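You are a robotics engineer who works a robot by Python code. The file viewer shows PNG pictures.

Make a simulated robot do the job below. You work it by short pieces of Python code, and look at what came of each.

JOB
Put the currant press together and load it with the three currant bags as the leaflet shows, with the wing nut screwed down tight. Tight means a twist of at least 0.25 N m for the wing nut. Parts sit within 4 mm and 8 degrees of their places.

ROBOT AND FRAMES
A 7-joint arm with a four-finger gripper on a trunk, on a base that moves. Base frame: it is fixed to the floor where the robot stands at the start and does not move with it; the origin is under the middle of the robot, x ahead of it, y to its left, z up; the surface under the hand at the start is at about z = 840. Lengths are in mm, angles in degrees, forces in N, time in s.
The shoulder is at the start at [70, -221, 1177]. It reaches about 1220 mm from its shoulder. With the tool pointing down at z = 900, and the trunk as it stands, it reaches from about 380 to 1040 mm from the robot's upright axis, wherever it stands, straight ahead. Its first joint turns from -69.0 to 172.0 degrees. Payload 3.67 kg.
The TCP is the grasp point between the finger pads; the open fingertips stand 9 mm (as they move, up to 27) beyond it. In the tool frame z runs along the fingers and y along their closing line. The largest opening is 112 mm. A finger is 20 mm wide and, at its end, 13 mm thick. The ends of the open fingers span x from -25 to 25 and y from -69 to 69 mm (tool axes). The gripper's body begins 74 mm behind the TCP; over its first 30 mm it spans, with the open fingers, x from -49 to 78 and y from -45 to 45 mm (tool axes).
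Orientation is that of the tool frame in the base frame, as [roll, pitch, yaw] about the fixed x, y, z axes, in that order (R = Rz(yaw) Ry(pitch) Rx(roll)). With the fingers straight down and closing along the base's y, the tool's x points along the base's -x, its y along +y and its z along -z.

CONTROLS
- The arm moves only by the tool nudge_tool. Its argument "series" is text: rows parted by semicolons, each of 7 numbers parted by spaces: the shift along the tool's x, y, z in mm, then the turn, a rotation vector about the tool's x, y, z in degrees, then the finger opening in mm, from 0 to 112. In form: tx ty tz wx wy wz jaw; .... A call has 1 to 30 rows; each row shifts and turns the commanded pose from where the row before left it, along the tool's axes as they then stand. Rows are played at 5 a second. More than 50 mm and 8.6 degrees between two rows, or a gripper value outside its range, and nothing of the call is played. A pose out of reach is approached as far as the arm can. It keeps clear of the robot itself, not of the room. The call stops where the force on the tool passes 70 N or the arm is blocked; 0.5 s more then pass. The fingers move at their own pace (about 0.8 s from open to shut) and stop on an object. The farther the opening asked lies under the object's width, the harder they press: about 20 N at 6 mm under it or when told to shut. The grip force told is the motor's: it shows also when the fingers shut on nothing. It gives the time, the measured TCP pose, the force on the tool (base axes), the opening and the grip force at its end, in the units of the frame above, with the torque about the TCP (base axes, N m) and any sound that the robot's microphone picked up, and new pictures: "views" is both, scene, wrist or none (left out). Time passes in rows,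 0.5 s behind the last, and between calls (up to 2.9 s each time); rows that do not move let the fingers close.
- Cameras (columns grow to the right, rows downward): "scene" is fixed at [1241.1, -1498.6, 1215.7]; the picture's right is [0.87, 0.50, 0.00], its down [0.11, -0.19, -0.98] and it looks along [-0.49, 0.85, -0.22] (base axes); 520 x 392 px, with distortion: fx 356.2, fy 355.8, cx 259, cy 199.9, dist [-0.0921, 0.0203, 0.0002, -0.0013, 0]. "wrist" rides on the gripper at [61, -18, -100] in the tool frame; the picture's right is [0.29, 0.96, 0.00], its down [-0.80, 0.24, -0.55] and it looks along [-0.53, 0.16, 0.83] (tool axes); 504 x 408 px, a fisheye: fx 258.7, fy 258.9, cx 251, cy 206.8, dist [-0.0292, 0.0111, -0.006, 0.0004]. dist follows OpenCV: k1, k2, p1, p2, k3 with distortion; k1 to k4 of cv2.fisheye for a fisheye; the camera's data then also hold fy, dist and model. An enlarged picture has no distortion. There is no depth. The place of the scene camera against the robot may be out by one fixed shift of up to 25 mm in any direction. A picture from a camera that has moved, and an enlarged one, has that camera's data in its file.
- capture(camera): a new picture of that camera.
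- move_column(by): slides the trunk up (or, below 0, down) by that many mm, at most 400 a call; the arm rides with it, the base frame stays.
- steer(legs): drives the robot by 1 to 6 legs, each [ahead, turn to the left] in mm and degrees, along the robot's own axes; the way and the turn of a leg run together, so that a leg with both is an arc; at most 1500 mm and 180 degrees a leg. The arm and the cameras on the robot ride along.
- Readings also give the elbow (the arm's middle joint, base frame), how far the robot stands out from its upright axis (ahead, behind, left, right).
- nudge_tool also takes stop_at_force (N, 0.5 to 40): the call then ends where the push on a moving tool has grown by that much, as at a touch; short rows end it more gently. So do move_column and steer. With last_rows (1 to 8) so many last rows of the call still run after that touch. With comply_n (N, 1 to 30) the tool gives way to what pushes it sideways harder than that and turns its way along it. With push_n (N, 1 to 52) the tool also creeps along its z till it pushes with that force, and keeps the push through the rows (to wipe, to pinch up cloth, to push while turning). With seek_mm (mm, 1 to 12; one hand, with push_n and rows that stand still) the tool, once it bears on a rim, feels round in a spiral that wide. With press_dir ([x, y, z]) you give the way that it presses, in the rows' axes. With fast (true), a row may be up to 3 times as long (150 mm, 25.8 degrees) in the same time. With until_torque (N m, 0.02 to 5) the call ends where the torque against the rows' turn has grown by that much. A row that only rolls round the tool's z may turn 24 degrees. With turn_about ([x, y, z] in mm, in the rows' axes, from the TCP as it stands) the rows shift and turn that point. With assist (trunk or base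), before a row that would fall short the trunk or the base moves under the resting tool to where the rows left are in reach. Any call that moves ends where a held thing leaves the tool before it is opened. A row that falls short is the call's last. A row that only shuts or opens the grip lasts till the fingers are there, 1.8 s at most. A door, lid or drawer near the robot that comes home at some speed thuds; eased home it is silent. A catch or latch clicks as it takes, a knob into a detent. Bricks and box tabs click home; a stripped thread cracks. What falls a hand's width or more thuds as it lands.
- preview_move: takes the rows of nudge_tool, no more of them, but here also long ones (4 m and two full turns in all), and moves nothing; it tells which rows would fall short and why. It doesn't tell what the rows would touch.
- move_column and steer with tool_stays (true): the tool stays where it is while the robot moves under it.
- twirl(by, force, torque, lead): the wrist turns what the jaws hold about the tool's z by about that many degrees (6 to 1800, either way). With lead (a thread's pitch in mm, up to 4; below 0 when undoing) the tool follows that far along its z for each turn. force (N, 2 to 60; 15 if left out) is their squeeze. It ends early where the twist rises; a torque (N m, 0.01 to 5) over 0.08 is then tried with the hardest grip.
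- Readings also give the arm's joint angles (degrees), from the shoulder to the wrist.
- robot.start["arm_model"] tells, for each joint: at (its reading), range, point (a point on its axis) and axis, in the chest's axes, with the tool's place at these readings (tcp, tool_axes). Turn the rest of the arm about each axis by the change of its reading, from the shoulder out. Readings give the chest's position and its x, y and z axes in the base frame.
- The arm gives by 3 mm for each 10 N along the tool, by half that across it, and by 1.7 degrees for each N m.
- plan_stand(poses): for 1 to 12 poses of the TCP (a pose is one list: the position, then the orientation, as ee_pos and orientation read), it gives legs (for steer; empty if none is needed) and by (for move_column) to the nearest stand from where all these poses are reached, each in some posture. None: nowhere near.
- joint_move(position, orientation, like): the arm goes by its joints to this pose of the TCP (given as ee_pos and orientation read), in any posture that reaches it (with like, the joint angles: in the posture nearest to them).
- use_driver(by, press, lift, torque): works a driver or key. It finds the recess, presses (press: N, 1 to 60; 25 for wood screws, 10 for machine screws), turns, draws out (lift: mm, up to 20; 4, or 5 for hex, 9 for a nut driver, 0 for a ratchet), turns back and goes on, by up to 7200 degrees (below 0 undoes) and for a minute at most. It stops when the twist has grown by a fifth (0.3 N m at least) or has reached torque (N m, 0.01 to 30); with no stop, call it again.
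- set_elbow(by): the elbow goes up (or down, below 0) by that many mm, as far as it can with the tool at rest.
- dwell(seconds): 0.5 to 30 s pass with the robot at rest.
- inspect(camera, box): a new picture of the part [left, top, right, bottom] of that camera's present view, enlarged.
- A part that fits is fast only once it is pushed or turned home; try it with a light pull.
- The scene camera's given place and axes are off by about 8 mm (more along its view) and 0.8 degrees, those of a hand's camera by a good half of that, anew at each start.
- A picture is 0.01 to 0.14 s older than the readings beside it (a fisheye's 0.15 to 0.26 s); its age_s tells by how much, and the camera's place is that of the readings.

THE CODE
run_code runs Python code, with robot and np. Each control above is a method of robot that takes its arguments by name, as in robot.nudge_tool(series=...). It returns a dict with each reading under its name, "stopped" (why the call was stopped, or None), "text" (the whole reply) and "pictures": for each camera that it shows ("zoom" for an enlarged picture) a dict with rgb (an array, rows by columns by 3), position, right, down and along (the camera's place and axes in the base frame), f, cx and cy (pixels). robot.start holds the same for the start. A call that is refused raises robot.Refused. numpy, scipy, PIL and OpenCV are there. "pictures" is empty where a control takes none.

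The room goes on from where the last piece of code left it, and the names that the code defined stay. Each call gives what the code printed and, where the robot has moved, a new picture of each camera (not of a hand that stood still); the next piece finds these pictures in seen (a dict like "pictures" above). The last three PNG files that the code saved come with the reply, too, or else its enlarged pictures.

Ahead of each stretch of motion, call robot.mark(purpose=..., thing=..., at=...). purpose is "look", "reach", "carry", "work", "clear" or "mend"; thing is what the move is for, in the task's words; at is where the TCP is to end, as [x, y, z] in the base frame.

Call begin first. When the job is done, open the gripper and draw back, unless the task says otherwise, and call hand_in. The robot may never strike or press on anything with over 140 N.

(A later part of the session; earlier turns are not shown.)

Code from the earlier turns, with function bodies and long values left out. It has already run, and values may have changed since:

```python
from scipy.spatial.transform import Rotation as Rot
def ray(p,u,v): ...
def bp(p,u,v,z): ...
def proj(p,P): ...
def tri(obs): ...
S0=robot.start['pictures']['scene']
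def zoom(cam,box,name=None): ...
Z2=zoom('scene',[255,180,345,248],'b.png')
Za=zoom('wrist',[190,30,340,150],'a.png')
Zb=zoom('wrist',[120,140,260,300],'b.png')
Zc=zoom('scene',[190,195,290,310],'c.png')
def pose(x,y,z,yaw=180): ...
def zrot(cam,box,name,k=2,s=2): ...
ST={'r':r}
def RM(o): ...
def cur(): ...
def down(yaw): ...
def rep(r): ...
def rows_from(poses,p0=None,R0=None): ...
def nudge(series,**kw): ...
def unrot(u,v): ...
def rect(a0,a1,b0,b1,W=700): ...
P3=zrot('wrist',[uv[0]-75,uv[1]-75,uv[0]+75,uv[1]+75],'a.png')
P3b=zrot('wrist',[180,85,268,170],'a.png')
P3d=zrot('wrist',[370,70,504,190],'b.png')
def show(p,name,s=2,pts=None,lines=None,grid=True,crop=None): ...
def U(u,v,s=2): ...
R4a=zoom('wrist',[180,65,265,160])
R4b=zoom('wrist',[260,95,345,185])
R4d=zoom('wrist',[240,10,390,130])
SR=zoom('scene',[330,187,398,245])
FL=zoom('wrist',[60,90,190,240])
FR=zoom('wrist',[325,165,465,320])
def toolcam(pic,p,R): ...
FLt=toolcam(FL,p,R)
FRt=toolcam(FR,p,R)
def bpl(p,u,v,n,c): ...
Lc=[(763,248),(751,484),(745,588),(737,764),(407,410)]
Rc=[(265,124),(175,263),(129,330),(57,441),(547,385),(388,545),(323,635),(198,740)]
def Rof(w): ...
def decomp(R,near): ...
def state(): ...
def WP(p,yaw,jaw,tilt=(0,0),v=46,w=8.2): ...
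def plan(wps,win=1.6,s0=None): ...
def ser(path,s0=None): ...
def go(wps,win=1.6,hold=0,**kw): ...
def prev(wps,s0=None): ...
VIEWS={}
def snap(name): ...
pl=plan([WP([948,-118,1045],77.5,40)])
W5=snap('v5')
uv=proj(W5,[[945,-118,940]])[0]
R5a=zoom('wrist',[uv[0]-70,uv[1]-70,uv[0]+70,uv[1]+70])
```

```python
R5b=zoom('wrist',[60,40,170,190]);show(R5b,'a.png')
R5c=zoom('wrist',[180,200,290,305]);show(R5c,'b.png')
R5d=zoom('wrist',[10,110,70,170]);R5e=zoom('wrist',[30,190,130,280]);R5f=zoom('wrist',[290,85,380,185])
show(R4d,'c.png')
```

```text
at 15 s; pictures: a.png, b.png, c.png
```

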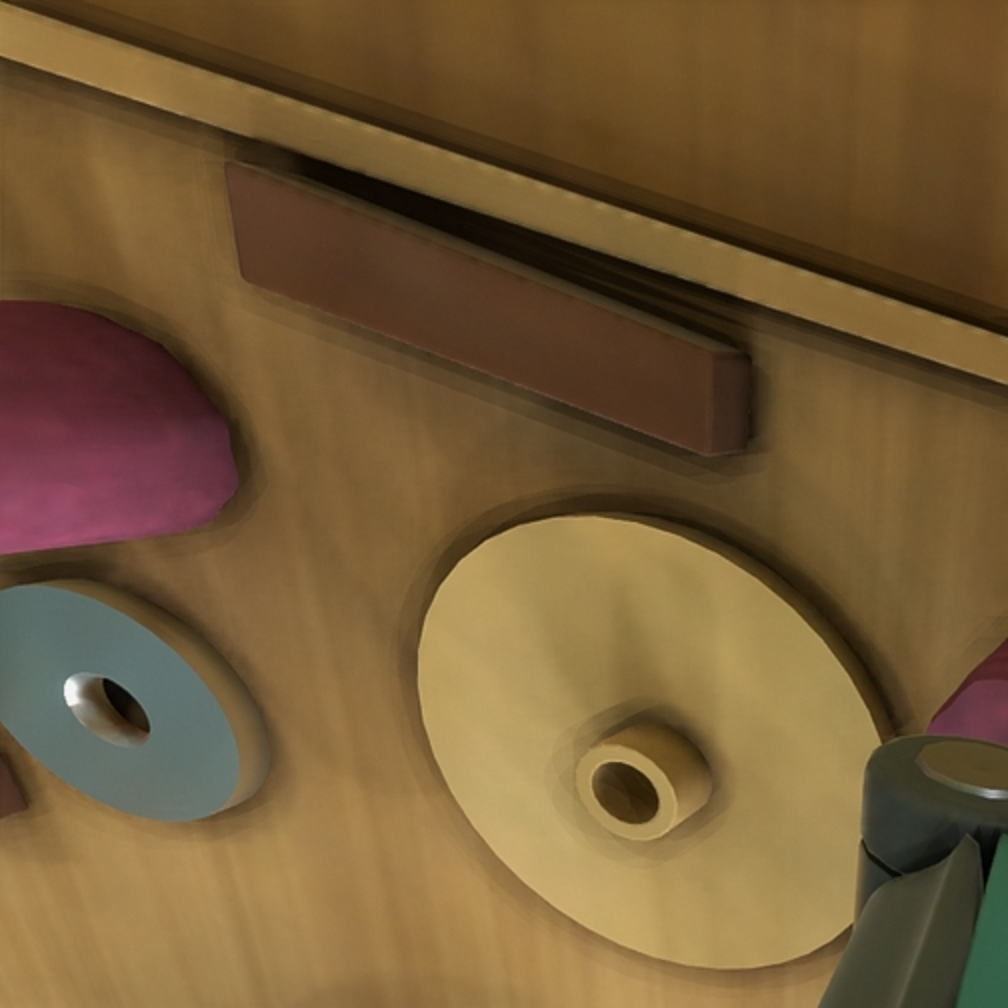

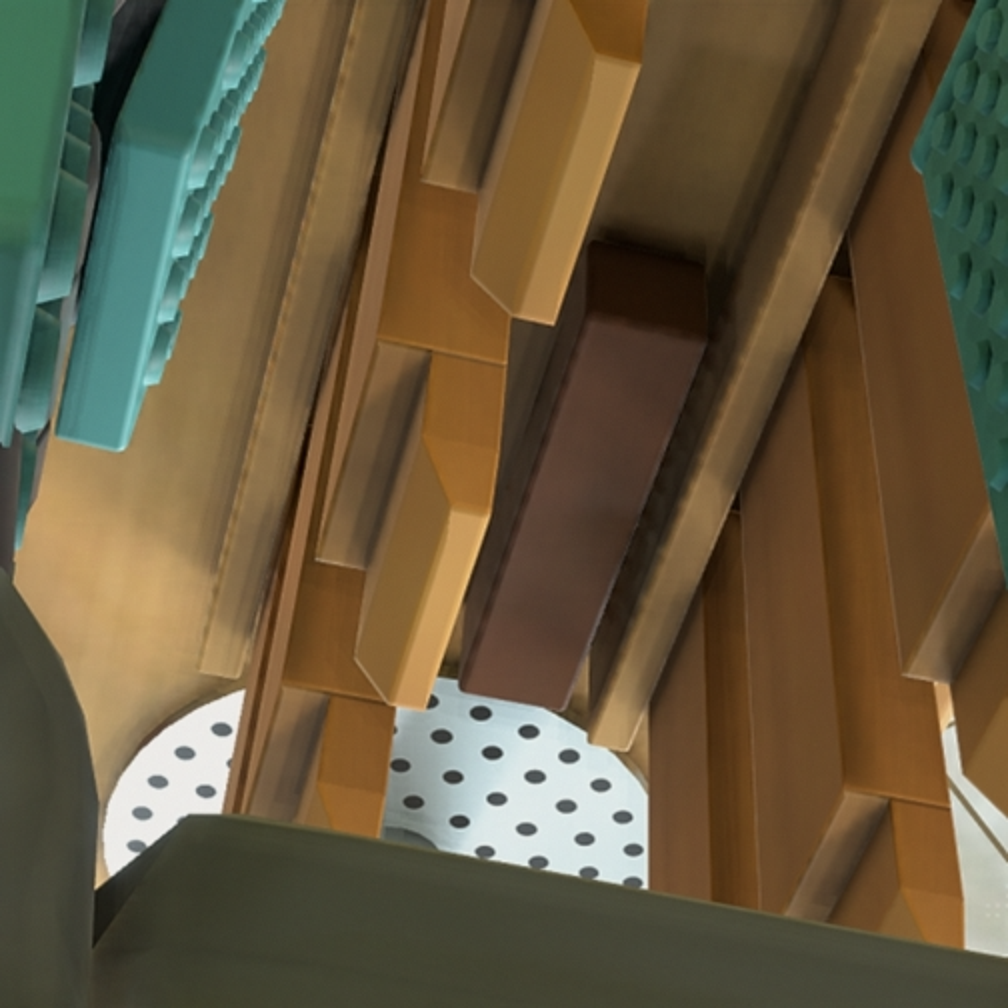

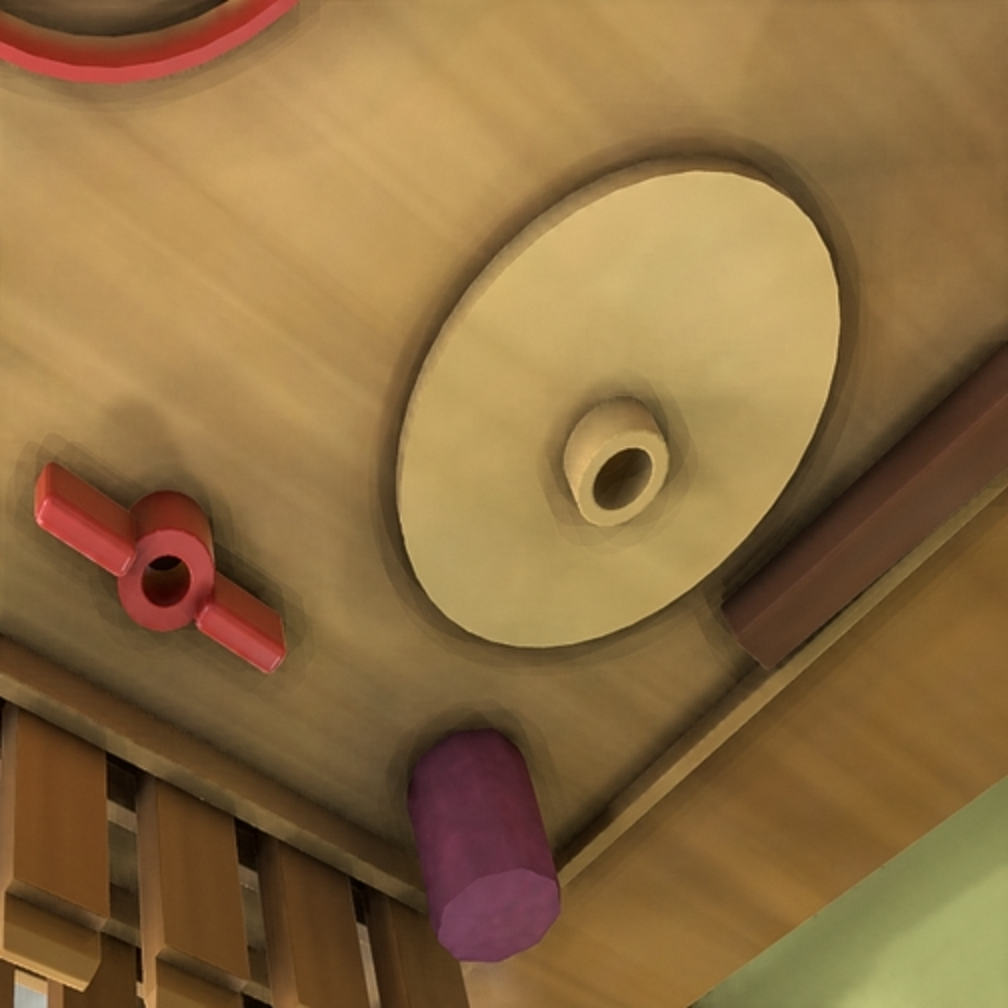

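```python
show(R5f,'a.png');show(Za,'b.png');show(Zb,'c.png')
```

```text
at 15 s; pictures: a.png, b.png, c.png
```

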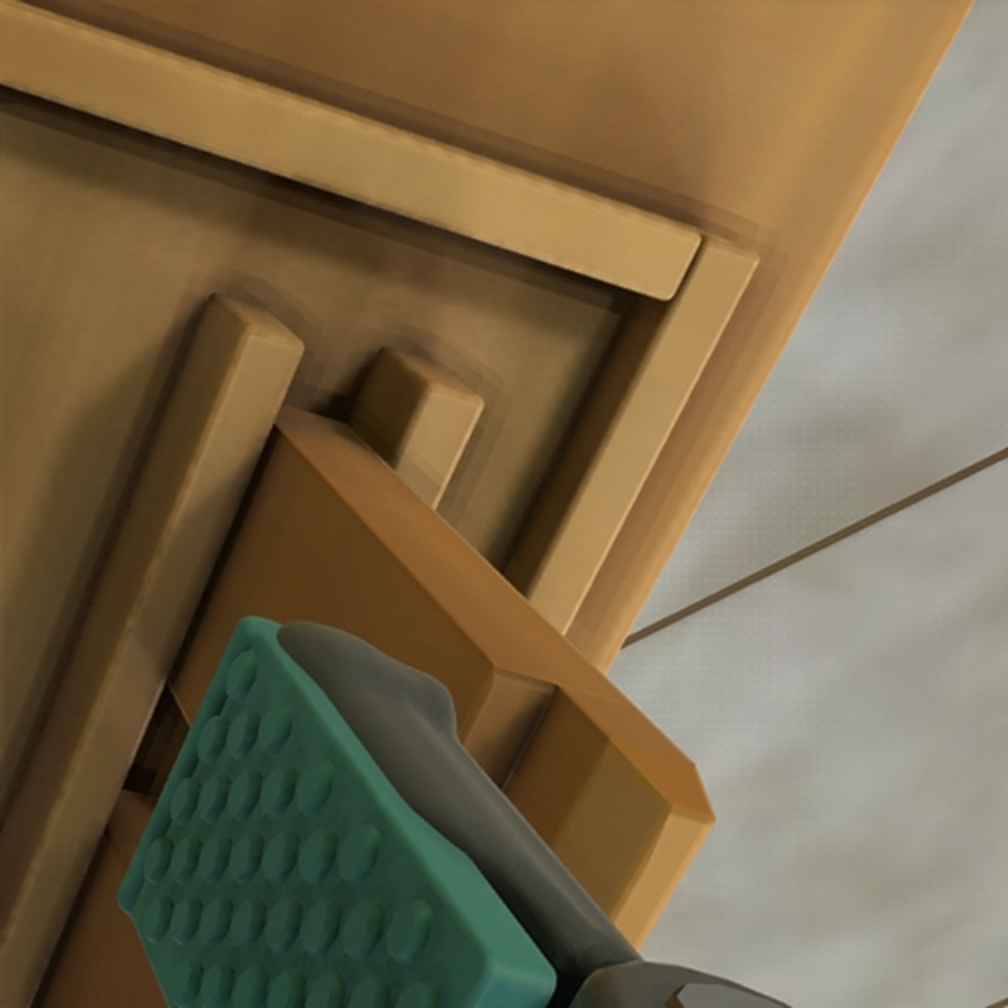

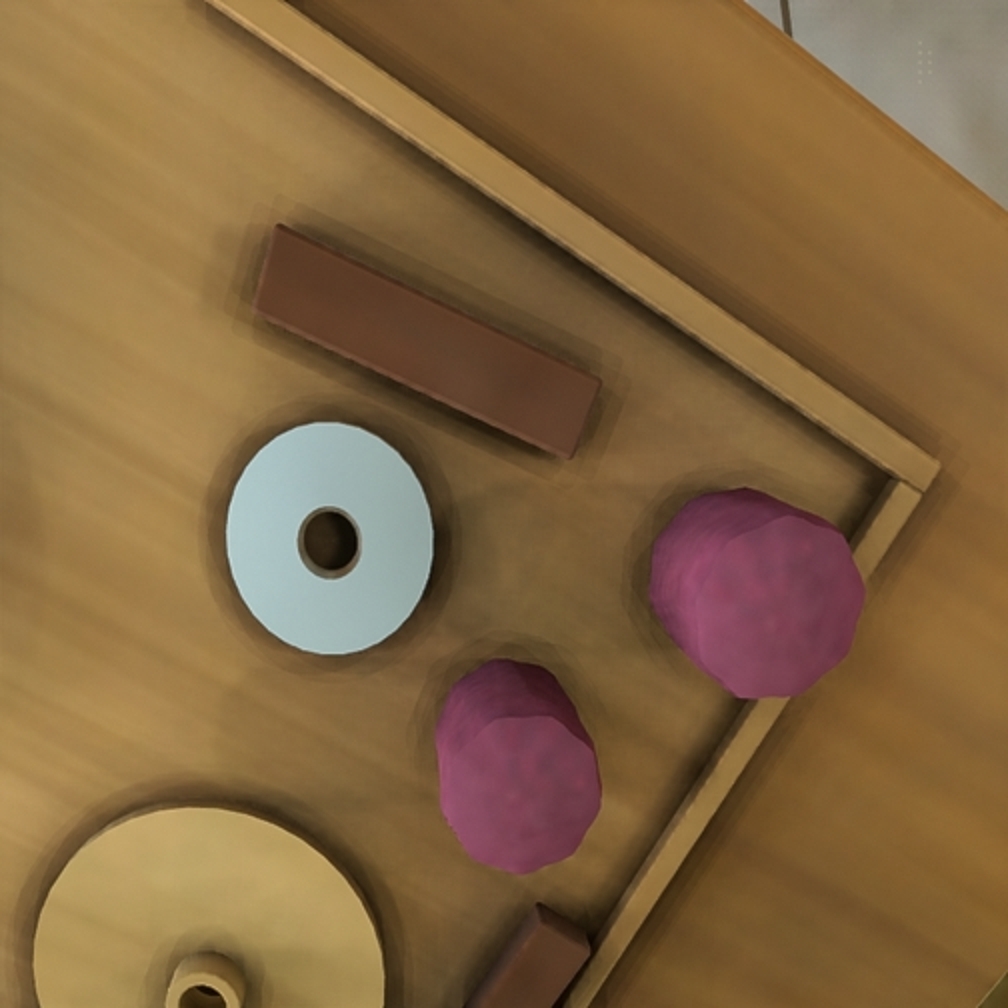

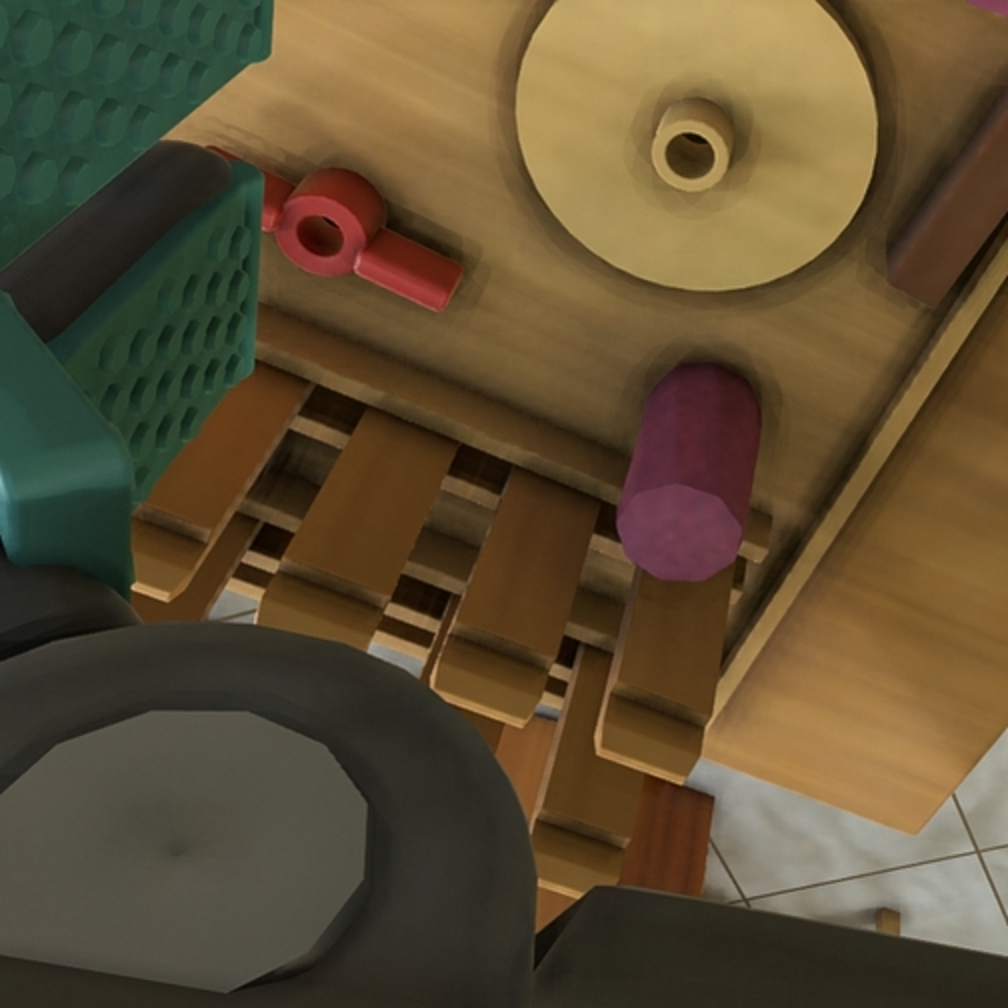

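```python
from scipy.optimize import least_squares
OBS={} # name -> list of (pic,viewid,u,v)
def add(n,*a):
    for pic,vid,u,v in a: OBS.setdefault(n,[]).append((pic,vid,*U(u,v)))
def addr(n,pic,vid,u,v): OBS.setdefault(n,[]).append((pic,vid,*unrot(u,v)))
add('hub',(R5b,5,625,793),(R4d,4,623,479),(Zb,0,690,155),(Z2,'s',814,353))
add('washer',(R5b,5,107,709),(Za,0,329,542),(Z2,'s',459,359))
add('nut',(R4d,4,165,581),(Zb,0,320,238))
add('N0sp',(R5a,5,521,433),(R4b,4,848,652));add('N0sm',(R5a,5,443,715),(R4b,4,702,592),(Zb,0,611,685))
add('N0tp',(R5a,5,649,543),(R4b,4,809,779),(Zb,0,683,784),(SR,'s',646,40));add('N0tm',(R5a,5,564,806),(R4b,4,675,728))
add('N1sp',(R5a,5,400,870),(R4b,4,610,546));add('N1sm',(R5c,5,425,180),(R4b,4,447,480))
add('N1tp',(R5c,5,640,63),(R4b,4,566,683),(Zb,0,524,727),(SR,'s',562,69));add('N1tm',(R5c,5,554,324),(R4b,4,422,628))
add('N2sp',(R5c,5,379,339),(R4b,4,343,428));add('N2sm',(R5c,5,317,559),(R4b,4,163,350))
add('N2tp',(R5c,5,487,514),(R4b,4,294,574),(SR,'s',472,98));add('N2tm',(R5c,5,426,708),(R4b,4,133,510))
add('N3sp',(R5c,5,284,686),(R4a,4,877,590))
add('N3tp',(R4a,4,829,728),(SR,'s',377,130),(Zb,0,166,601))
add('N4sm',(R4a,4,361,367),(SR,'s',161,253));add('N4tp',(R4a,4,521,603),(SR,'s',276,164))
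add('F0sp',(R5f,5,494,669),(R4b,4,583,862));add('F0tp',(R5f,5,715,820),(R4b,4,549,977),(SR,'s',888,73))
add('F1sm',(R5c,5,904,673),(R4b,4,209,728));add('F2sp',(R5c,5,846,790),(R4a,4,935,943))
add('F4sm',(R4a,4,235,682),(SR,'s',421,301));add('F4tp',(R4a,4,376,875),(SR,'s',538,205))
add('tube',(FL,4,767,118),(SR,'s',133,461));addr('tube',P3d,3,681,92)
addr('hub',P3d,3,116,393);addr('nut',P3d,3,436,243)
addr('spin',P3,3,386,134);add('spin',(Zc,'s',514,63))
CN=np.array([61.2,-18.3,-99.3]); RN=np.array([[0.2886,0.9575,0.001],[-0.7967,0.2407,-0.5545],[-0.5311,0.1593,0.8322]]).T
u_,s_,v_=np.linalg.svd(RN);RN=u_@v_
def camR(p): return np.stack([p['right'],p['down'],p['along']],1)
def adj(p,dt,dr,wt=np.zeros(3),wr=np.zeros(3)):
    q=dict(p);R=camR(p);R2=Rot.from_rotvec(wr,degrees=True).as_matrix()@R@Rot.from_rotvec(dr,degrees=True).as_matrix()
    q['position']=np.array(p['position'])+R@dt+wt;q['right'],q['down'],q['along']=R2.T;return q
def astool(p):
    q=dict(p);q['position']=CN;q['right'],q['down'],q['along']=RN.T;return q
FING=[(FL,(763,248),1,-1),(FL,(751,484),2,-1),(FL,(745,588),-2,-1),(FL,(737,764),-1,-1),(FR,(265,124),1,1),(FR,(175,263),2,1),(FR,(129,330),-2,1),(FR,(57,441),-1,1)]
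def BA(verbose=True):
    names=list(OBS);vids=sorted({o[1] for n in names for o in OBS[n]},key=str)
    X0=np.array([tri([(o[0],o[2],o[3]) for o in OBS[n]])[0] for n in names])
    def unpack(x): return x[:3],x[3:6],x[6:10],x[10:10+6*len(vids)].reshape(-1,6),x[10+6*len(vids):].reshape(-1,3)
    def f(x,det=False):
        dt,dr,fg,V,X=unpack(x);res=[];info=[]
        for n,P in zip(names,X):
            for pic,vid,u,v in OBS[n]:
                w=V[vids.index(vid)]
                q=adj(pic,np.zeros(3),np.zeros(3),w[:3],w[3:]) if vid=='s' else adj(pic,dt,dr,w[:3],w[3:])
                e=proj(q,P)[0]-[u,v];res+=list(e/1.0);info.append((n,vid,e))
        for pic,uv,k,s in FING:
            P=[np.sign(k)*fg[abs(k)-1],s*fg[2],fg[3]];e=proj(adj(astool(pic),dt,dr),P)[0]-U(*uv);res+=list(e/3.0);info.append(('fing',k*10+s,e))
        res+=[(fg[0]-24.7)/0.5,(fg[1]-5.2)/0.5,(fg[2]-56)/0.7,(fg[3]-8.5)/1.0]
        res+=list(dt/4)+list(dr/0.4)
        for vid,w in zip(vids,V):
            sg=[25,25,25,1,1,1] if vid=='s' else [3,3,.5,.05,.05,.3] if vid in (0,3) else [.4,.4,.4,.05,.05,.05]
            res+=list(w/np.array(sg))
        return info if det else np.array(res)
    x0=np.concatenate([np.zeros(6),[24.7,5.2,56,8.5],np.zeros(6*len(vids)),X0.ravel()])
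    s=least_squares(f,x0,loss='soft_l1',f_scale=1.5);dt,dr,fg,V,X=unpack(s.x)
    cov=np.linalg.inv(s.jac.T@s.jac)
    with np.printoptions(precision=2):
        print('dt',dt,'tool',RN@dt,'dr',dr,'fg',fg,'sd',np.sqrt(np.diag(cov))[:6])
        for vid,w in zip(vids,V):print(vid,w)
        for n,vid,e in f(s.x,True):
            if np.linalg.norm(e)>2: print('  res',n,vid,e)
        if verbose:
            for n,P in zip(names,X):print(n,P)
    return dt,dr,dict(zip(vids,V)),dict(zip(names,X))
DT,DR,VV,PT=BA()
```

```text
dt [-3.85  3.46  4.4 ] tool [-6.2  -2.15  1.74] dr [-0.03  0.07  0.3 ] fg [24.66  5.16 55.84  8.5 ] sd [0.44 0.63 1.22 0.15 0.13 0.13]
0 [ 2.47 -2.45 -0.01 -0.01 -0.    0.16]
3 [ 0.98  4.2   0.15  0.02 -0.01 -0.05]
4 [-0.04 -0.03  0.23 -0.   -0.02  0.01]
5 [-0.01  0.01 -0.35  0.02  0.01 -0.01]
s [-7.33 25.34  9.78  0.32 -0.46  0.02]
  res N0sm 0 [ 2.52 -1.42]
  res N1sm 4 [ 1.7  -1.09]
  res F1sm 4 [-1.5  40.03]
  res F2sp 4 [-1.4  35.42]
hub [ 783.78 -153.91  880.38]
washer [ 647.5  -149.64  858.61]
nut [ 850.71 -263.71  870.69]
N0sp [ 942.29 -103.87  954.94]
N0sm [ 935.87 -136.51  955.09]
N0tp [ 954.63 -108.11  975.  ]
N0tm [ 949.22 -137.29  974.24]
N1sp [ 931.32 -157.24  954.56]
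N1sm [ 924.85 -189.9   954.65]
N1tp [ 943.94 -161.36  974.62]
N1tm [ 938.15 -190.35  974.77]
N2sp [ 920.22 -210.82  954.35]
N2sm [ 913.44 -243.59  954.35]
N2tp [ 932.75 -215.12  974.48]
N2tm [ 927.23 -244.12  974.14]
N3sp [ 909.14 -264.42  954.51]
N3tp [ 921.79 -268.8   974.15]
N4sm [ 891.72 -351.31  954.08]
N4tp [ 911.05 -322.47  973.74]
F0sp [1009.75 -117.89  955.17]
F0tp [1022.32 -122.02  975.52]
F1sm [ 971.86 -215.33  991.64]
F2sp [ 968.89 -234.06  990.06]
F4sm [ 959.93 -364.56  953.78]
F4tp [ 979.02 -336.02  973.99]
tube [ 912.55 -432.44  923.14]
spin [ 801.04 -811.02 1039.26]
at 15 s; pictures: none, as the robot has not moved
```

```python
del OBS['F1sm'],OBS['F2sp']
add('spinbase',(Zc,'s',518,512));addr('spinbase',P3b,3,465,452)
DT,DR,VV,PT=BA(False);print(PT['spin'],PT['spinbase'])
def fix(p,vid=None):
    w=VV.get(vid,np.zeros(6))
    if p.get('cam')=='scene' or vid=='s': w=VV['s'];return adj(p,np.zeros(3),np.zeros(3),w[:3],w[3:])
    return adj(p,DT,DR,w[:3],w[3:])
q=fix(P3b,3)
def vert_z(q,u,v,xy):
    d=ray(q,u,v);o=q['position'];t=(np.array(xy)-o[:2])@d[:2]/(d[:2]@d[:2]);return o+d*t
b=vert_z(q,*unrot(465,452),PT['spin'][:2]);print('floor',b);zf=b[2]
for uv,uvt in [((445,826),(452,735)),((683,803),(692,712)),((374,813),(377,727))]:
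    B=bp(q,*unrot(*uv),zf);print(B,vert_z(q,*unrot(*uvt),B[:2]))
Cc=b[:2]
for zt in [zf+20]:
  for n,uv in dict(i0a=(458,630),i0b=(627,615),o0a=(462,730),o0b=(677,708),s0a=(435,657),s0a2=(452,735),s0b=(663,636),s0b2=(688,710),i1a=(250,554),i1b=(401,620),o1a=(180,628),o1b=(370,715),i5a=(340,160),o5a=(310,101),i4a=(195,239),i4b=(300,176),i2a=(146,413),i2b=(213,524),i7a=(693,229),i7b=(783,322),i9a=(675,596),i9b=(780,508),hole=(586,901)).items():
    P=bp(q,*unrot(*uv),zf if n=='hole' else zt)[:2]-Cc;print(n,P,round(np.hypot(*P),1),round(np.degrees(np.arctan2(P[1],P[0]))%360,1))
# stave profile on N0's +y side face
ax=np.array([np.cos(np.radians(78.3)),np.sin(np.radians(78.3)),0]);nx=np.array([ax[1],-ax[0],0])
q=fix(R5a,5);o=PT['N0sp']
for uv in [(521,433),(572,447),(641,466),(578,483),(653,502),(520,272),(600,292)]:
    P=bpl(q,*U(*uv),ax,ax@o);print(uv,round((P-o)@nx,1),round(P[2],1))
for uv in [(613,537),(649,543),(533,800),(564,806)]:
    P=bp(q,*U(*uv),974.7);print(uv,round((P-o)@nx,1),round((P-o)@ax,1))
q=fix(R5a,5);qt=adj(astool(R5a),DT,DR)
for uv in [(918,567),(823,790),(776,887)]: print('padtip',bpl(qt,*U(*uv),[0,1,0],22))
```

```text
dt [-3.76  3.59  3.61] tool [-5.86 -2.16  1.01] dr [-0.01  0.02  0.31] fg [24.77  5.18 56.15  8.45] sd [0.43 0.63 1.2  0.14 0.13 0.13]
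0 [ 1.81 -1.92  0.   -0.01 -0.    0.12]
3 [ 0.72  3.7   0.11  0.02 -0.01 -0.02]
4 [-0.02 -0.08  0.1  -0.01 -0.01  0.  ]
5 [-0.02  0.06 -0.18  0.01  0.   -0.01]
s [-9.96 20.7  14.23  0.11 -0.3  -0.17]
  res N0sm 5 [1.09 1.74]
  res N0sm 0 [ 2.53 -1.5 ]
  res F0tp 4 [-1.94  0.85]
[ 797.1 -810.  1041.3] [ 796.4 -809.3  876.4]
floor [ 797.2 -809.8  875.4]
[ 724.6 -774.   875.4] [ 724.6 -774.2  897.3]
[ 716.  -812.6  875.4] [ 716.3 -812.2  897.2]
[ 730.6 -764.   875.4] [ 730.6 -763.9  896.1]
i0a [-52.8  25.7] 58.7 154.0
i0b [-59.1  -2.2] 59.1 182.1
o0a [-71.  33.] 78.3 155.0
o0b [-78.3  -1.3] 78.3 181.0
s0a [-56.6  31.5] 64.8 150.9
s0a2 [-71.3  34.9] 79.4 153.9
s0b [-64.9  -5.9] 65.1 185.2
s0b2 [-79.2  -2.8] 79.2 182.0
i1a [-26.7  53. ] 59.3 116.7
i1b [-47.9  33.9] 58.7 144.7
o1a [-37.5  69.2] 78.8 118.5
o1b [-63.6  45.8] 78.4 144.2
i5a [63.8  0.7] 63.8 0.6
o5a [83.6 -0.3] 83.6 359.8
i4a [51.  36.5] 62.8 35.6
i4b [61.9 10.2] 62.7 9.4
i2a [10.1 59.9] 60.7 80.5
i2b [-18.4  56.8] 59.7 107.9
i7a [ 21.8 -57.9] 61.9 290.6
i7b [ -6.9 -61.7] 62.1 263.6
i9a [-58.1 -11.6] 59.3 191.3
i9b [-47. -38.] 60.4 219.0
hole [-92.1  20.1] 94.2 167.7
(521, 433) -0.1 954.3
(572, 447) 5.6 954.0
(641, 466) 13.4 953.5
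(578, 483) 5.7 967.3
(653, 502) 13.7 966.4
(520, 272) 0.7 856.5
(600, 292) 14.1 852.3
(613, 537) 9.6 -2.1
(649, 543) 13.2 -1.7
(533, 800) 10.1 -31.4
(564, 806) 13.5 -31.2
padtip [25.  22.  25.5]
padtip [ 5.4 22.  24.5]
padtip [-4.9 22.  25.5]
at 15 s; pictures: none, as the robot has not moved
```

```python
CN=np.array([61.2,-18.3,-99.5])
SAMP=[]
def nudge(series,**kw):
    kw.setdefault('views','wrist')
    r=robot.nudge_tool(series=series,**kw); upd(r); rep(r); return r
def upd(r):
    ST['r']=r
    w=r['pictures']['wrist'] if 'wrist' in r['pictures'] else robot.capture(camera='wrist')['pictures']['wrist']
    ST['w']=w; R=camR(w)@RN.T; u_,s_,v_=np.linalg.svd(R);R=u_@v_
    ST['p']=np.array(w['position'])-R@CN; ST['R']=R
    SAMP.append((R.T@(np.array(r['ee_pos'])-ST['p']),Rot.from_matrix(R.T@RM(r['orientation'])).as_rotvec(degrees=True)))
def cur(): return ST['p'].copy(),ST['R'].copy()
upd(ST['r']);print(state(),SAMP)
ax=PT['N0sp']-PT['N3sp'];ax[2]=0;pitch=np.linalg.norm(ax)/3;ax/=np.linalg.norm(ax);nx=np.array([ax[1],-ax[0],0]);RAZ=np.degrees(np.arctan2(ax[1],ax[0]))
N0=(PT['N0sp']+PT['N0sm'])/2+6.9*nx;print(N0,pitch,RAZ)
g=N0+5*ax;g[2]=963.5
robot.mark(purpose='reach',thing='stave 1',at=[float(x) for x in g])
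go([WP([g[0],g[1],1005],RAZ,34,v=25),WP(g,RAZ,34,v=22)])
print(state())
uv=proj(fix(ST['w']),[N0])[0]
R6=zoom('wrist',[uv[0]-90,uv[1]-90,uv[0]+90,uv[1]+90]);show(fix(R6),'a.png',pts=[PT['N0sp'],PT['N0sm'],PT['N0tp'],PT['N0tm']])
```

```text
[ 945.6 -118.4 1031.7   77.6   -0.1   -0.1   44. ] [(array([ 0.3,  0.2, -1. ]), array([0.1, 0.1, 0.1]))]
[ 945.8 -121.6  954.6] 54.85258450378396 78.2550543577619
t 15.9 pos [948.6, -118.3, 961.3] ori [180.0, 0.1, 77.9] F [1.5, -0.1, -0.5] T [0.0, 0.0, 0.02] w 33.5 gf 0.0 stop None
   J [128.6, -14.9, 16.0, 76.9, -4.6, -50.4, 126.5]
    ["joints allow a turn about the tool's z of: [30.0, -330.0]"]
   rows ok; reading-target [ 0.8 -2.4 -1.9 -0.2 -0.1 -0.1]
[ 947.6 -119.1  961.6   78.1   -0.1   -0.1   34. ]
at 16 s; pictures: scene, wrist, a.png
```

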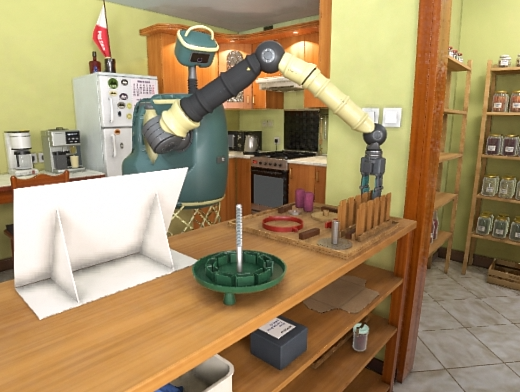

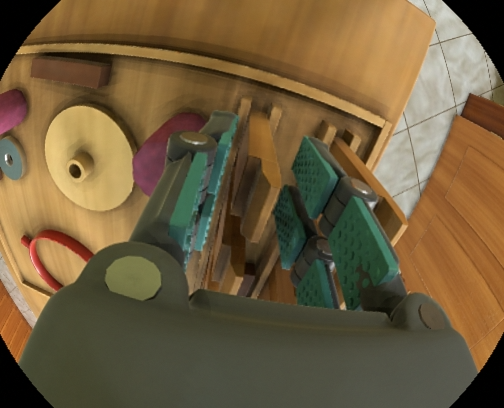

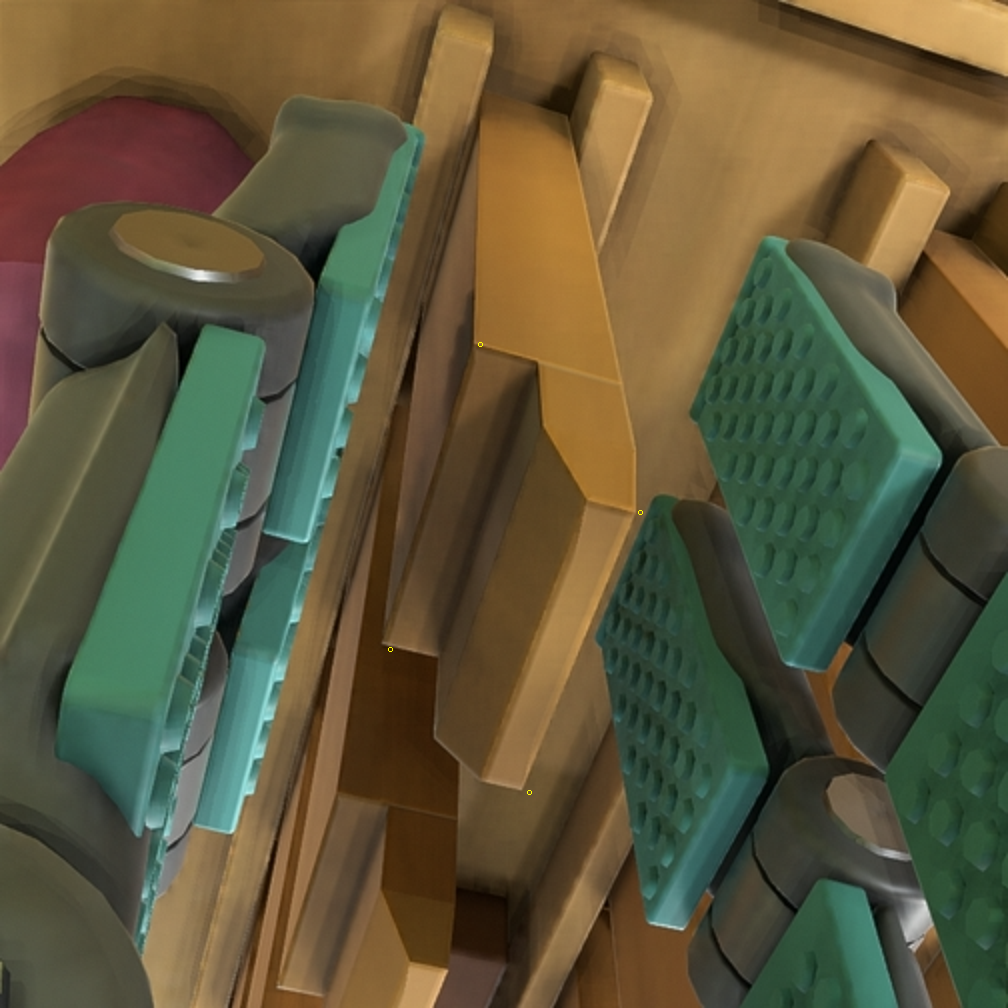

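```python
with np.printoptions(precision=2):
    print(ST['w']['position'],seen['wrist']['position'],R6['position'],robot.capture(camera='wrist')['pictures']['wrist']['position'])
    print(ST['r']['text'])
    print(SAMP)
```

```text
[ 942.2  -55.3 1061. ] [ 942.2  -55.3 1061. ] [ 942.2  -55.3 1061. ] [ 942.2  -55.3 1061. ]
time_s: 15.9
ee_pos: [948.6, -118.3, 961.3]
orientation: [180.0, 0.1, 77.9]
wrist_force: [1.5, -0.1, -0.5]
torque: [0.0, 0.0, 0.02]
grip_width: 33.5
grip_force: 0.0
joint angles: [128.6, -14.9, 16.0, 76.9, -4.6, -50.4, 126.5]
elbow: [590.1, -277.6, 1461.7]
joints allow a turn about the tool's z of: [30.0, -330.0]
trunk travel left (down, up): [-624.0, 216.0]
robot x, y, heading: [106.6, -199.4, -0.2]
stands out: [909.0, 280.0, 300.0, 304.0]
chest position: [106.5, -199.8, 1176.2]
chest axes: [[1.0, 0.0016, -0.0001], [-0.0016, 1.0, 0.0001], [0.0001, -0.0001, 1.0]]
[(array([ 0.33,  0.2 , -0.97]), array([0.05, 0.07, 0.07])), (array([1.01, 0.84, 0.3 ]), array([ 0.08, -0.03,  0.17]))]
at 16 s; pictures: none, as the robot has not moved
```

```python
add('N0sp',(R6,6,476,344));add('N0sm',(R6,6,384,642));add('N0tp',(R6,6,634,512));add('N0tm',(R6,6,521,789));add('N1sp',(R6,6,339,795));add('N1sm',(R6,6,279,988))
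go([WP(g,RAZ,18,v=3),WP(g,RAZ,6)],win=0.5,hold=2)
print(state())
R7=zoom('wrist',[uv[0]-90,uv[1]-90,uv[0]+90,uv[1]+90]);show(fix(R7),'a.png',pts=[PT['N0sp'],PT['N0sm'],PT['N0tp'],PT['N0tm']])
```

```text
t 16.9 pos [948.2, -116.2, 963.3] ori [180.0, 0.1, 77.9] F [0.3, 0.5, 0.7] T [0.01, 0.0, 0.05] w 13.9 gf 16.0 stop None
   J [128.8, -15.0, 16.1, 76.9, -4.5, -50.5, 126.5]
    ['mean force: [-0.06, 0.03, 0.05]', "joints allow a turn about the tool's z of: [20.0, -330.0]"]
   rows ok; reading-target [-1.1 -0.5 -1.1 -0.3 -0.   0. ]
[ 945.8 -117.3  962.4   77.9   -0.     0.     6. ]
at 17 s; pictures: scene, wrist, a.png
```

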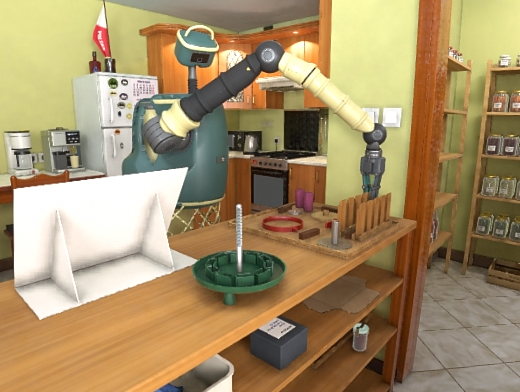

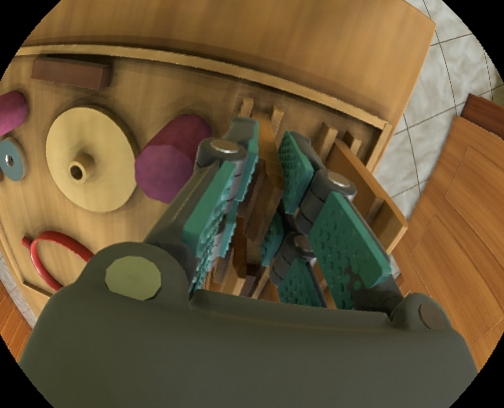

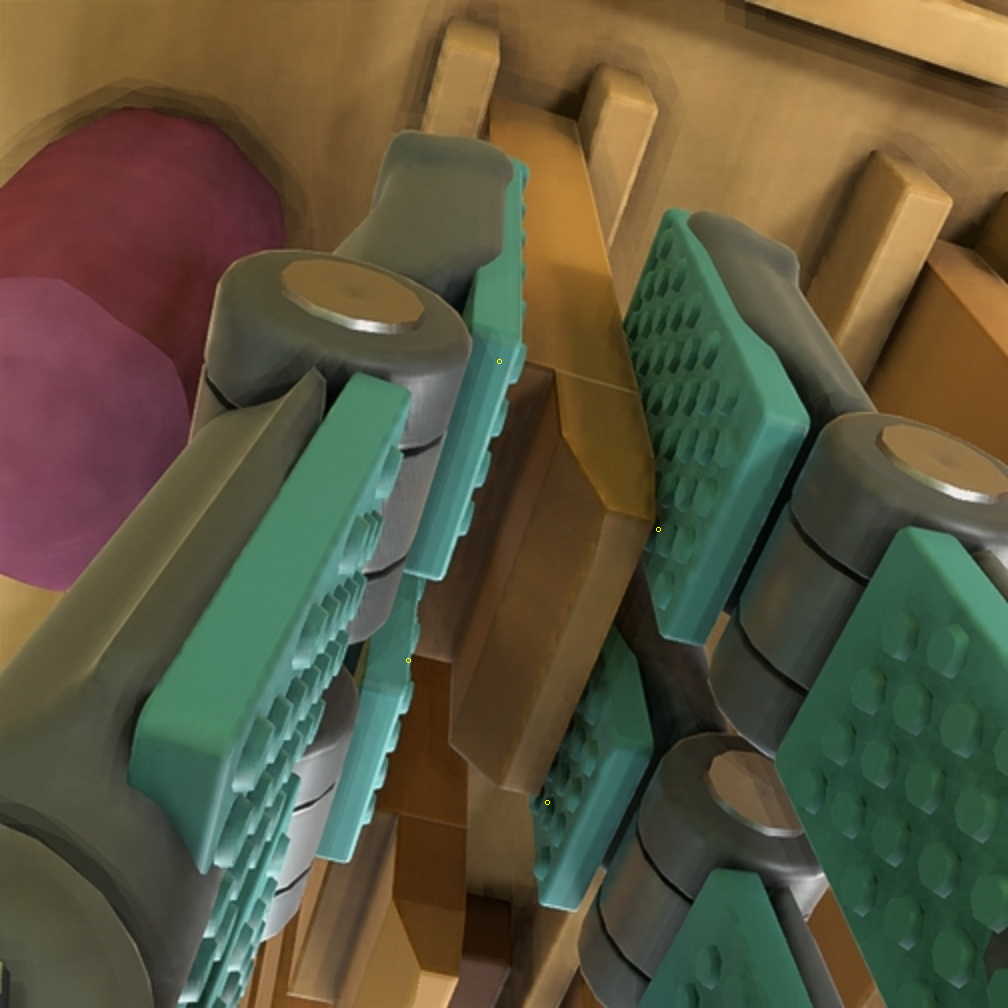

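```python
KF=dict(p=np.array([947.15,-116.5,963.1]),R=Rof([0,0,0,77.95,-0.03,-0.02]),P=np.diag([.4**2]*3+[np.radians(.1)**2]*3))
def skew(v): return np.array([[0,-v[2],v[1]],[v[2],0,-v[0]],[-v[1],v[0],0]])
def kf_pred(series):
    p,R=KF['p'].copy(),KF['R'].copy()
    for row in series.split(';'):
        a=[float(x) for x in row.split()]; p=p+R@np.array(a[:3]); R=R@Rot.from_rotvec(a[3:6],degrees=True).as_matrix()
    D=p-KF['p'];F=np.eye(6);F[:3,3:]=-skew(D);L=np.linalg.norm(D)
    KF['P']=F@KF['P']@F.T+np.diag([(0.15+0.0015*L)**2]*3+[np.radians(0.02)**2]*3);KF['p'],KF['R']=p,R
def kf_upd(reset=False):
    r=ST['r'];pm=(ST['p']+np.array(r['ee_pos']))/2;Rm=Rot.from_matrix(np.stack([ST['R'],RM(r['orientation'])])).mean().as_matrix()
    ST['pm'],ST['Rm']=pm,Rm
    y=np.concatenate([pm-KF['p'],Rot.from_matrix(Rm@KF['R'].T).as_rotvec()]);ST['innov']=y
    if reset or np.linalg.norm(y[:3])>6:
        KF['p'],KF['R']=pm,Rm;KF['P']=np.diag([.6**2]*3+[np.radians(.12)**2]*3);return
    N=np.diag([.6**2]*3+[np.radians(.15)**2]*3);K=KF['P']@np.linalg.inv(KF['P']+N);d=K@y
    KF['p']=KF['p']+d[:3];KF['R']=Rot.from_rotvec(d[3:]).as_matrix()@KF['R'];KF['P']=(np.eye(6)-K)@KF['P']
def cur(): return KF['p'].copy(),KF['R'].copy()
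def nudge(series,**kw):
    kw.setdefault('views','wrist')
    r=robot.nudge_tool(series=series,**kw); upd(r); kf_pred(series)
    kf_upd(reset=bool(r['stopped']) or any(k in kw for k in ('push_n','comply_n','seek_mm')))
    rep(r); print('   innov',np.round(ST['innov'][:3],1),['%.2f'%x for x in np.degrees(ST['innov'][3:])]); return r
def wz(box,name=None,**kw):
    """enlarged wrist picture with the filtered pose put in as the camera's place"""
    z=zoom('wrist',box);p,R=cur();Rm=ST['Rm'];z=dict(z);z['position']=p+Rm@CN;z['right'],z['down'],z['along']=(Rm@RN).T;z['tp'],z['tR']=p,Rm
    if name: show(fix(z),name,**kw)
    return z
def wat(P,half,name=None,**kw):
    uv=proj(fix(ST['w']),[P])[0];return wz([max(0,uv[0]-half),max(0,uv[1]-half),min(504,uv[0]+half),min(408,uv[1]+half)],name,**kw)
def cs(a): return np.array([np.cos(np.radians(a)),np.sin(np.radians(a)),0.])
PC=np.array([797.,-809.8,0]);A0=167.9
h=PC+68.3*cs(A0+180)+5*cs(A0+90);h[2]=1040
s=state()
robot.mark(purpose='carry',thing='stave 1',at=[float(h[0]),float(h[1]),989.])
go([WP([s[0],s[1],1000],s[3],6,v=18),WP([s[0],s[1],1120],s[3]+20,6),WP([h[0]+8,h[1]+50,1120],A0+90-12,6),WP(h,A0+90,6)])
H1=wat(PC+68*cs(A0+180)+[0,0,900],45,'a.png')
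H1b=wat(PC+[0,0,900],110,'b.png')
uv=proj(fix(S0,'s'),[h-[0,0,90]])[0];SH=zoom('scene',[uv[0]-70,uv[1]-55,uv[0]+50,uv[1]+45]);show(SH,'c.png')
```

```text
t 23.4 pos [871.5, -828.9, 1039.9] ori [179.9, 0.0, -101.6] F [-0.7, 0.7, 0.0] T [0.02, 0.0, 0.0] w 13.9 gf 15.6 stop None
   J [136.9, 57.6, 27.6, 81.0, -63.2, -75.3, -71.6]
    ["joints allow a turn about the tool's z of: [320.0, -100.0]"]
   innov [ 8.3 -0.2 -0.3] ['-0.01', '0.15', '0.49']
   rows ok; reading-target [ 8.3 -0.2 -0.3  0.5 -0.   0.1]
at 23 s; pictures: scene, wrist, a.png, b.png, c.png
```

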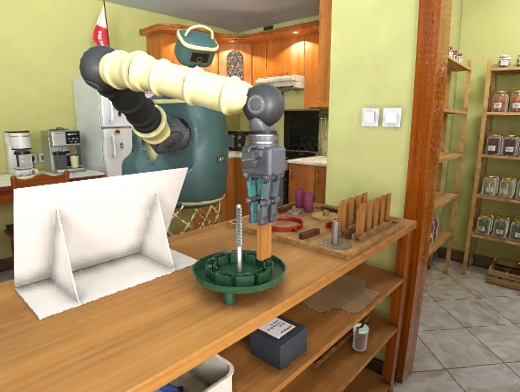

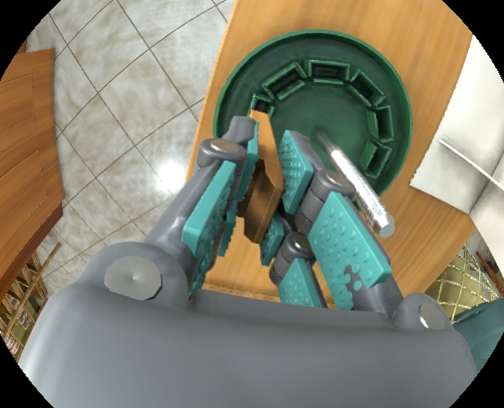

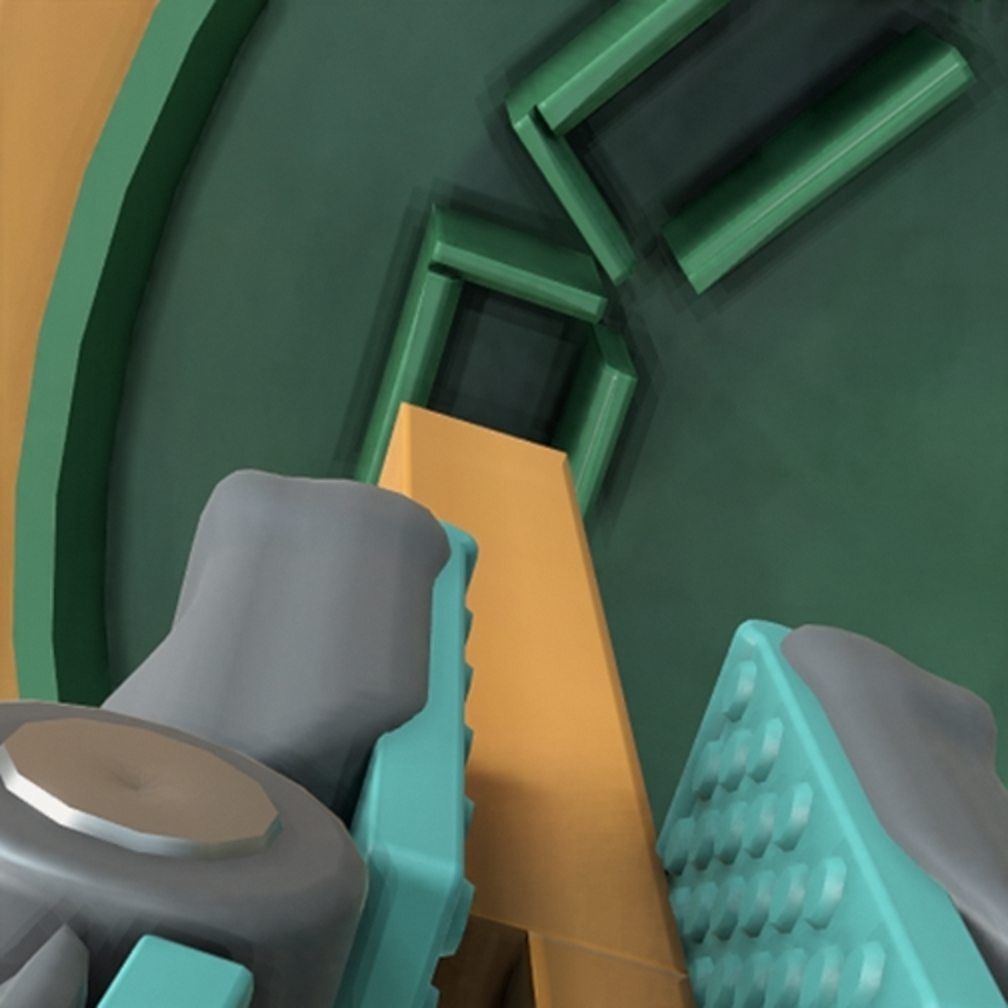

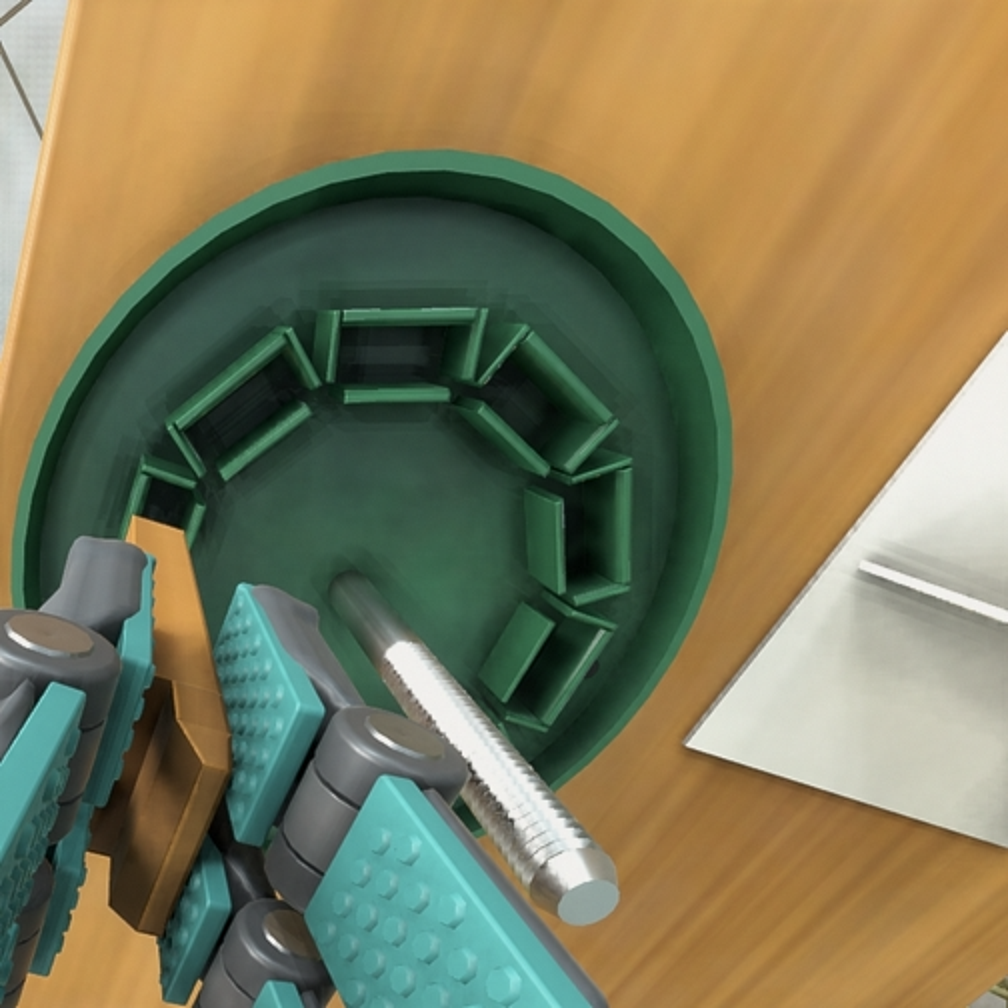

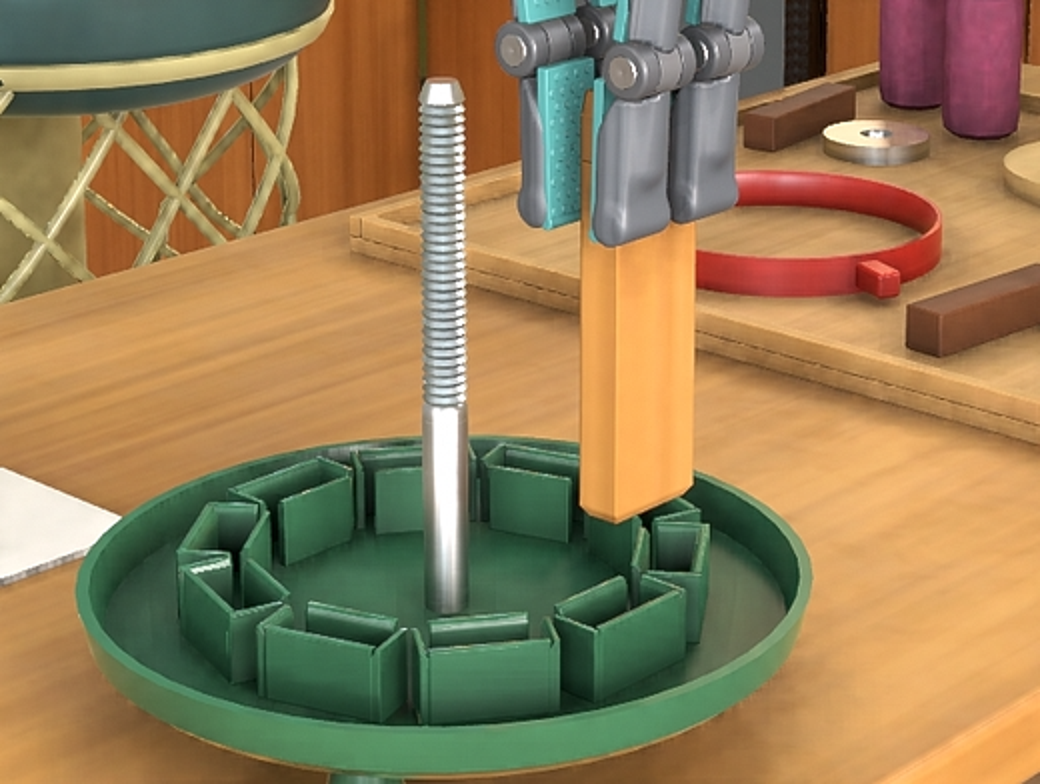

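```python
def kf_upd(reset=False):
    r=ST['r'];pm=(ST['p']+np.array(r['ee_pos']))/2;Rm=Rot.from_matrix(np.stack([ST['R'],RM(r['orientation'])])).mean().as_matrix()
    ST['pm'],ST['Rm']=pm,Rm
    y=np.concatenate([pm-KF['p'],Rot.from_matrix(Rm@KF['R'].T).as_rotvec()]);ST['innov']=y
    if reset or np.linalg.norm(y[:3])>15:
        KF['p'],KF['R']=pm,Rm;KF['P']=np.diag([.6**2]*3+[np.radians(.2)**2]*3);return
    N=np.diag([.6**2]*3+[np.radians(.15)**2]*2+[np.radians(.35)**2]);K=KF['P']@np.linalg.inv(KF['P']+N);d=K@y
    KF['p']=KF['p']+d[:3];KF['R']=Rot.from_rotvec(d[3:]).as_matrix()@KF['R'];KF['P']=(np.eye(6)-K)@KF['P']
KF['R']=Rof([0,0,0,258.52,0.0,0.05]);KF['P']=np.diag([.5**2]*3+[np.radians(.1)**2]*3)
H1c=wz([255,50,350,125],'a.png');H1d=wz([325,70,405,185],'b.png');H1e=wz([355,190,410,245],'c.png')
print(ST['pm'],ST['p'],ST['r']['ee_pos'])
```

```text
[ 871.1 -829.2 1039.7] [ 870.6 -829.4 1039.5] [871.5, -828.9, 1039.9]
at 23 s; pictures: a.png, b.png, c.png
```

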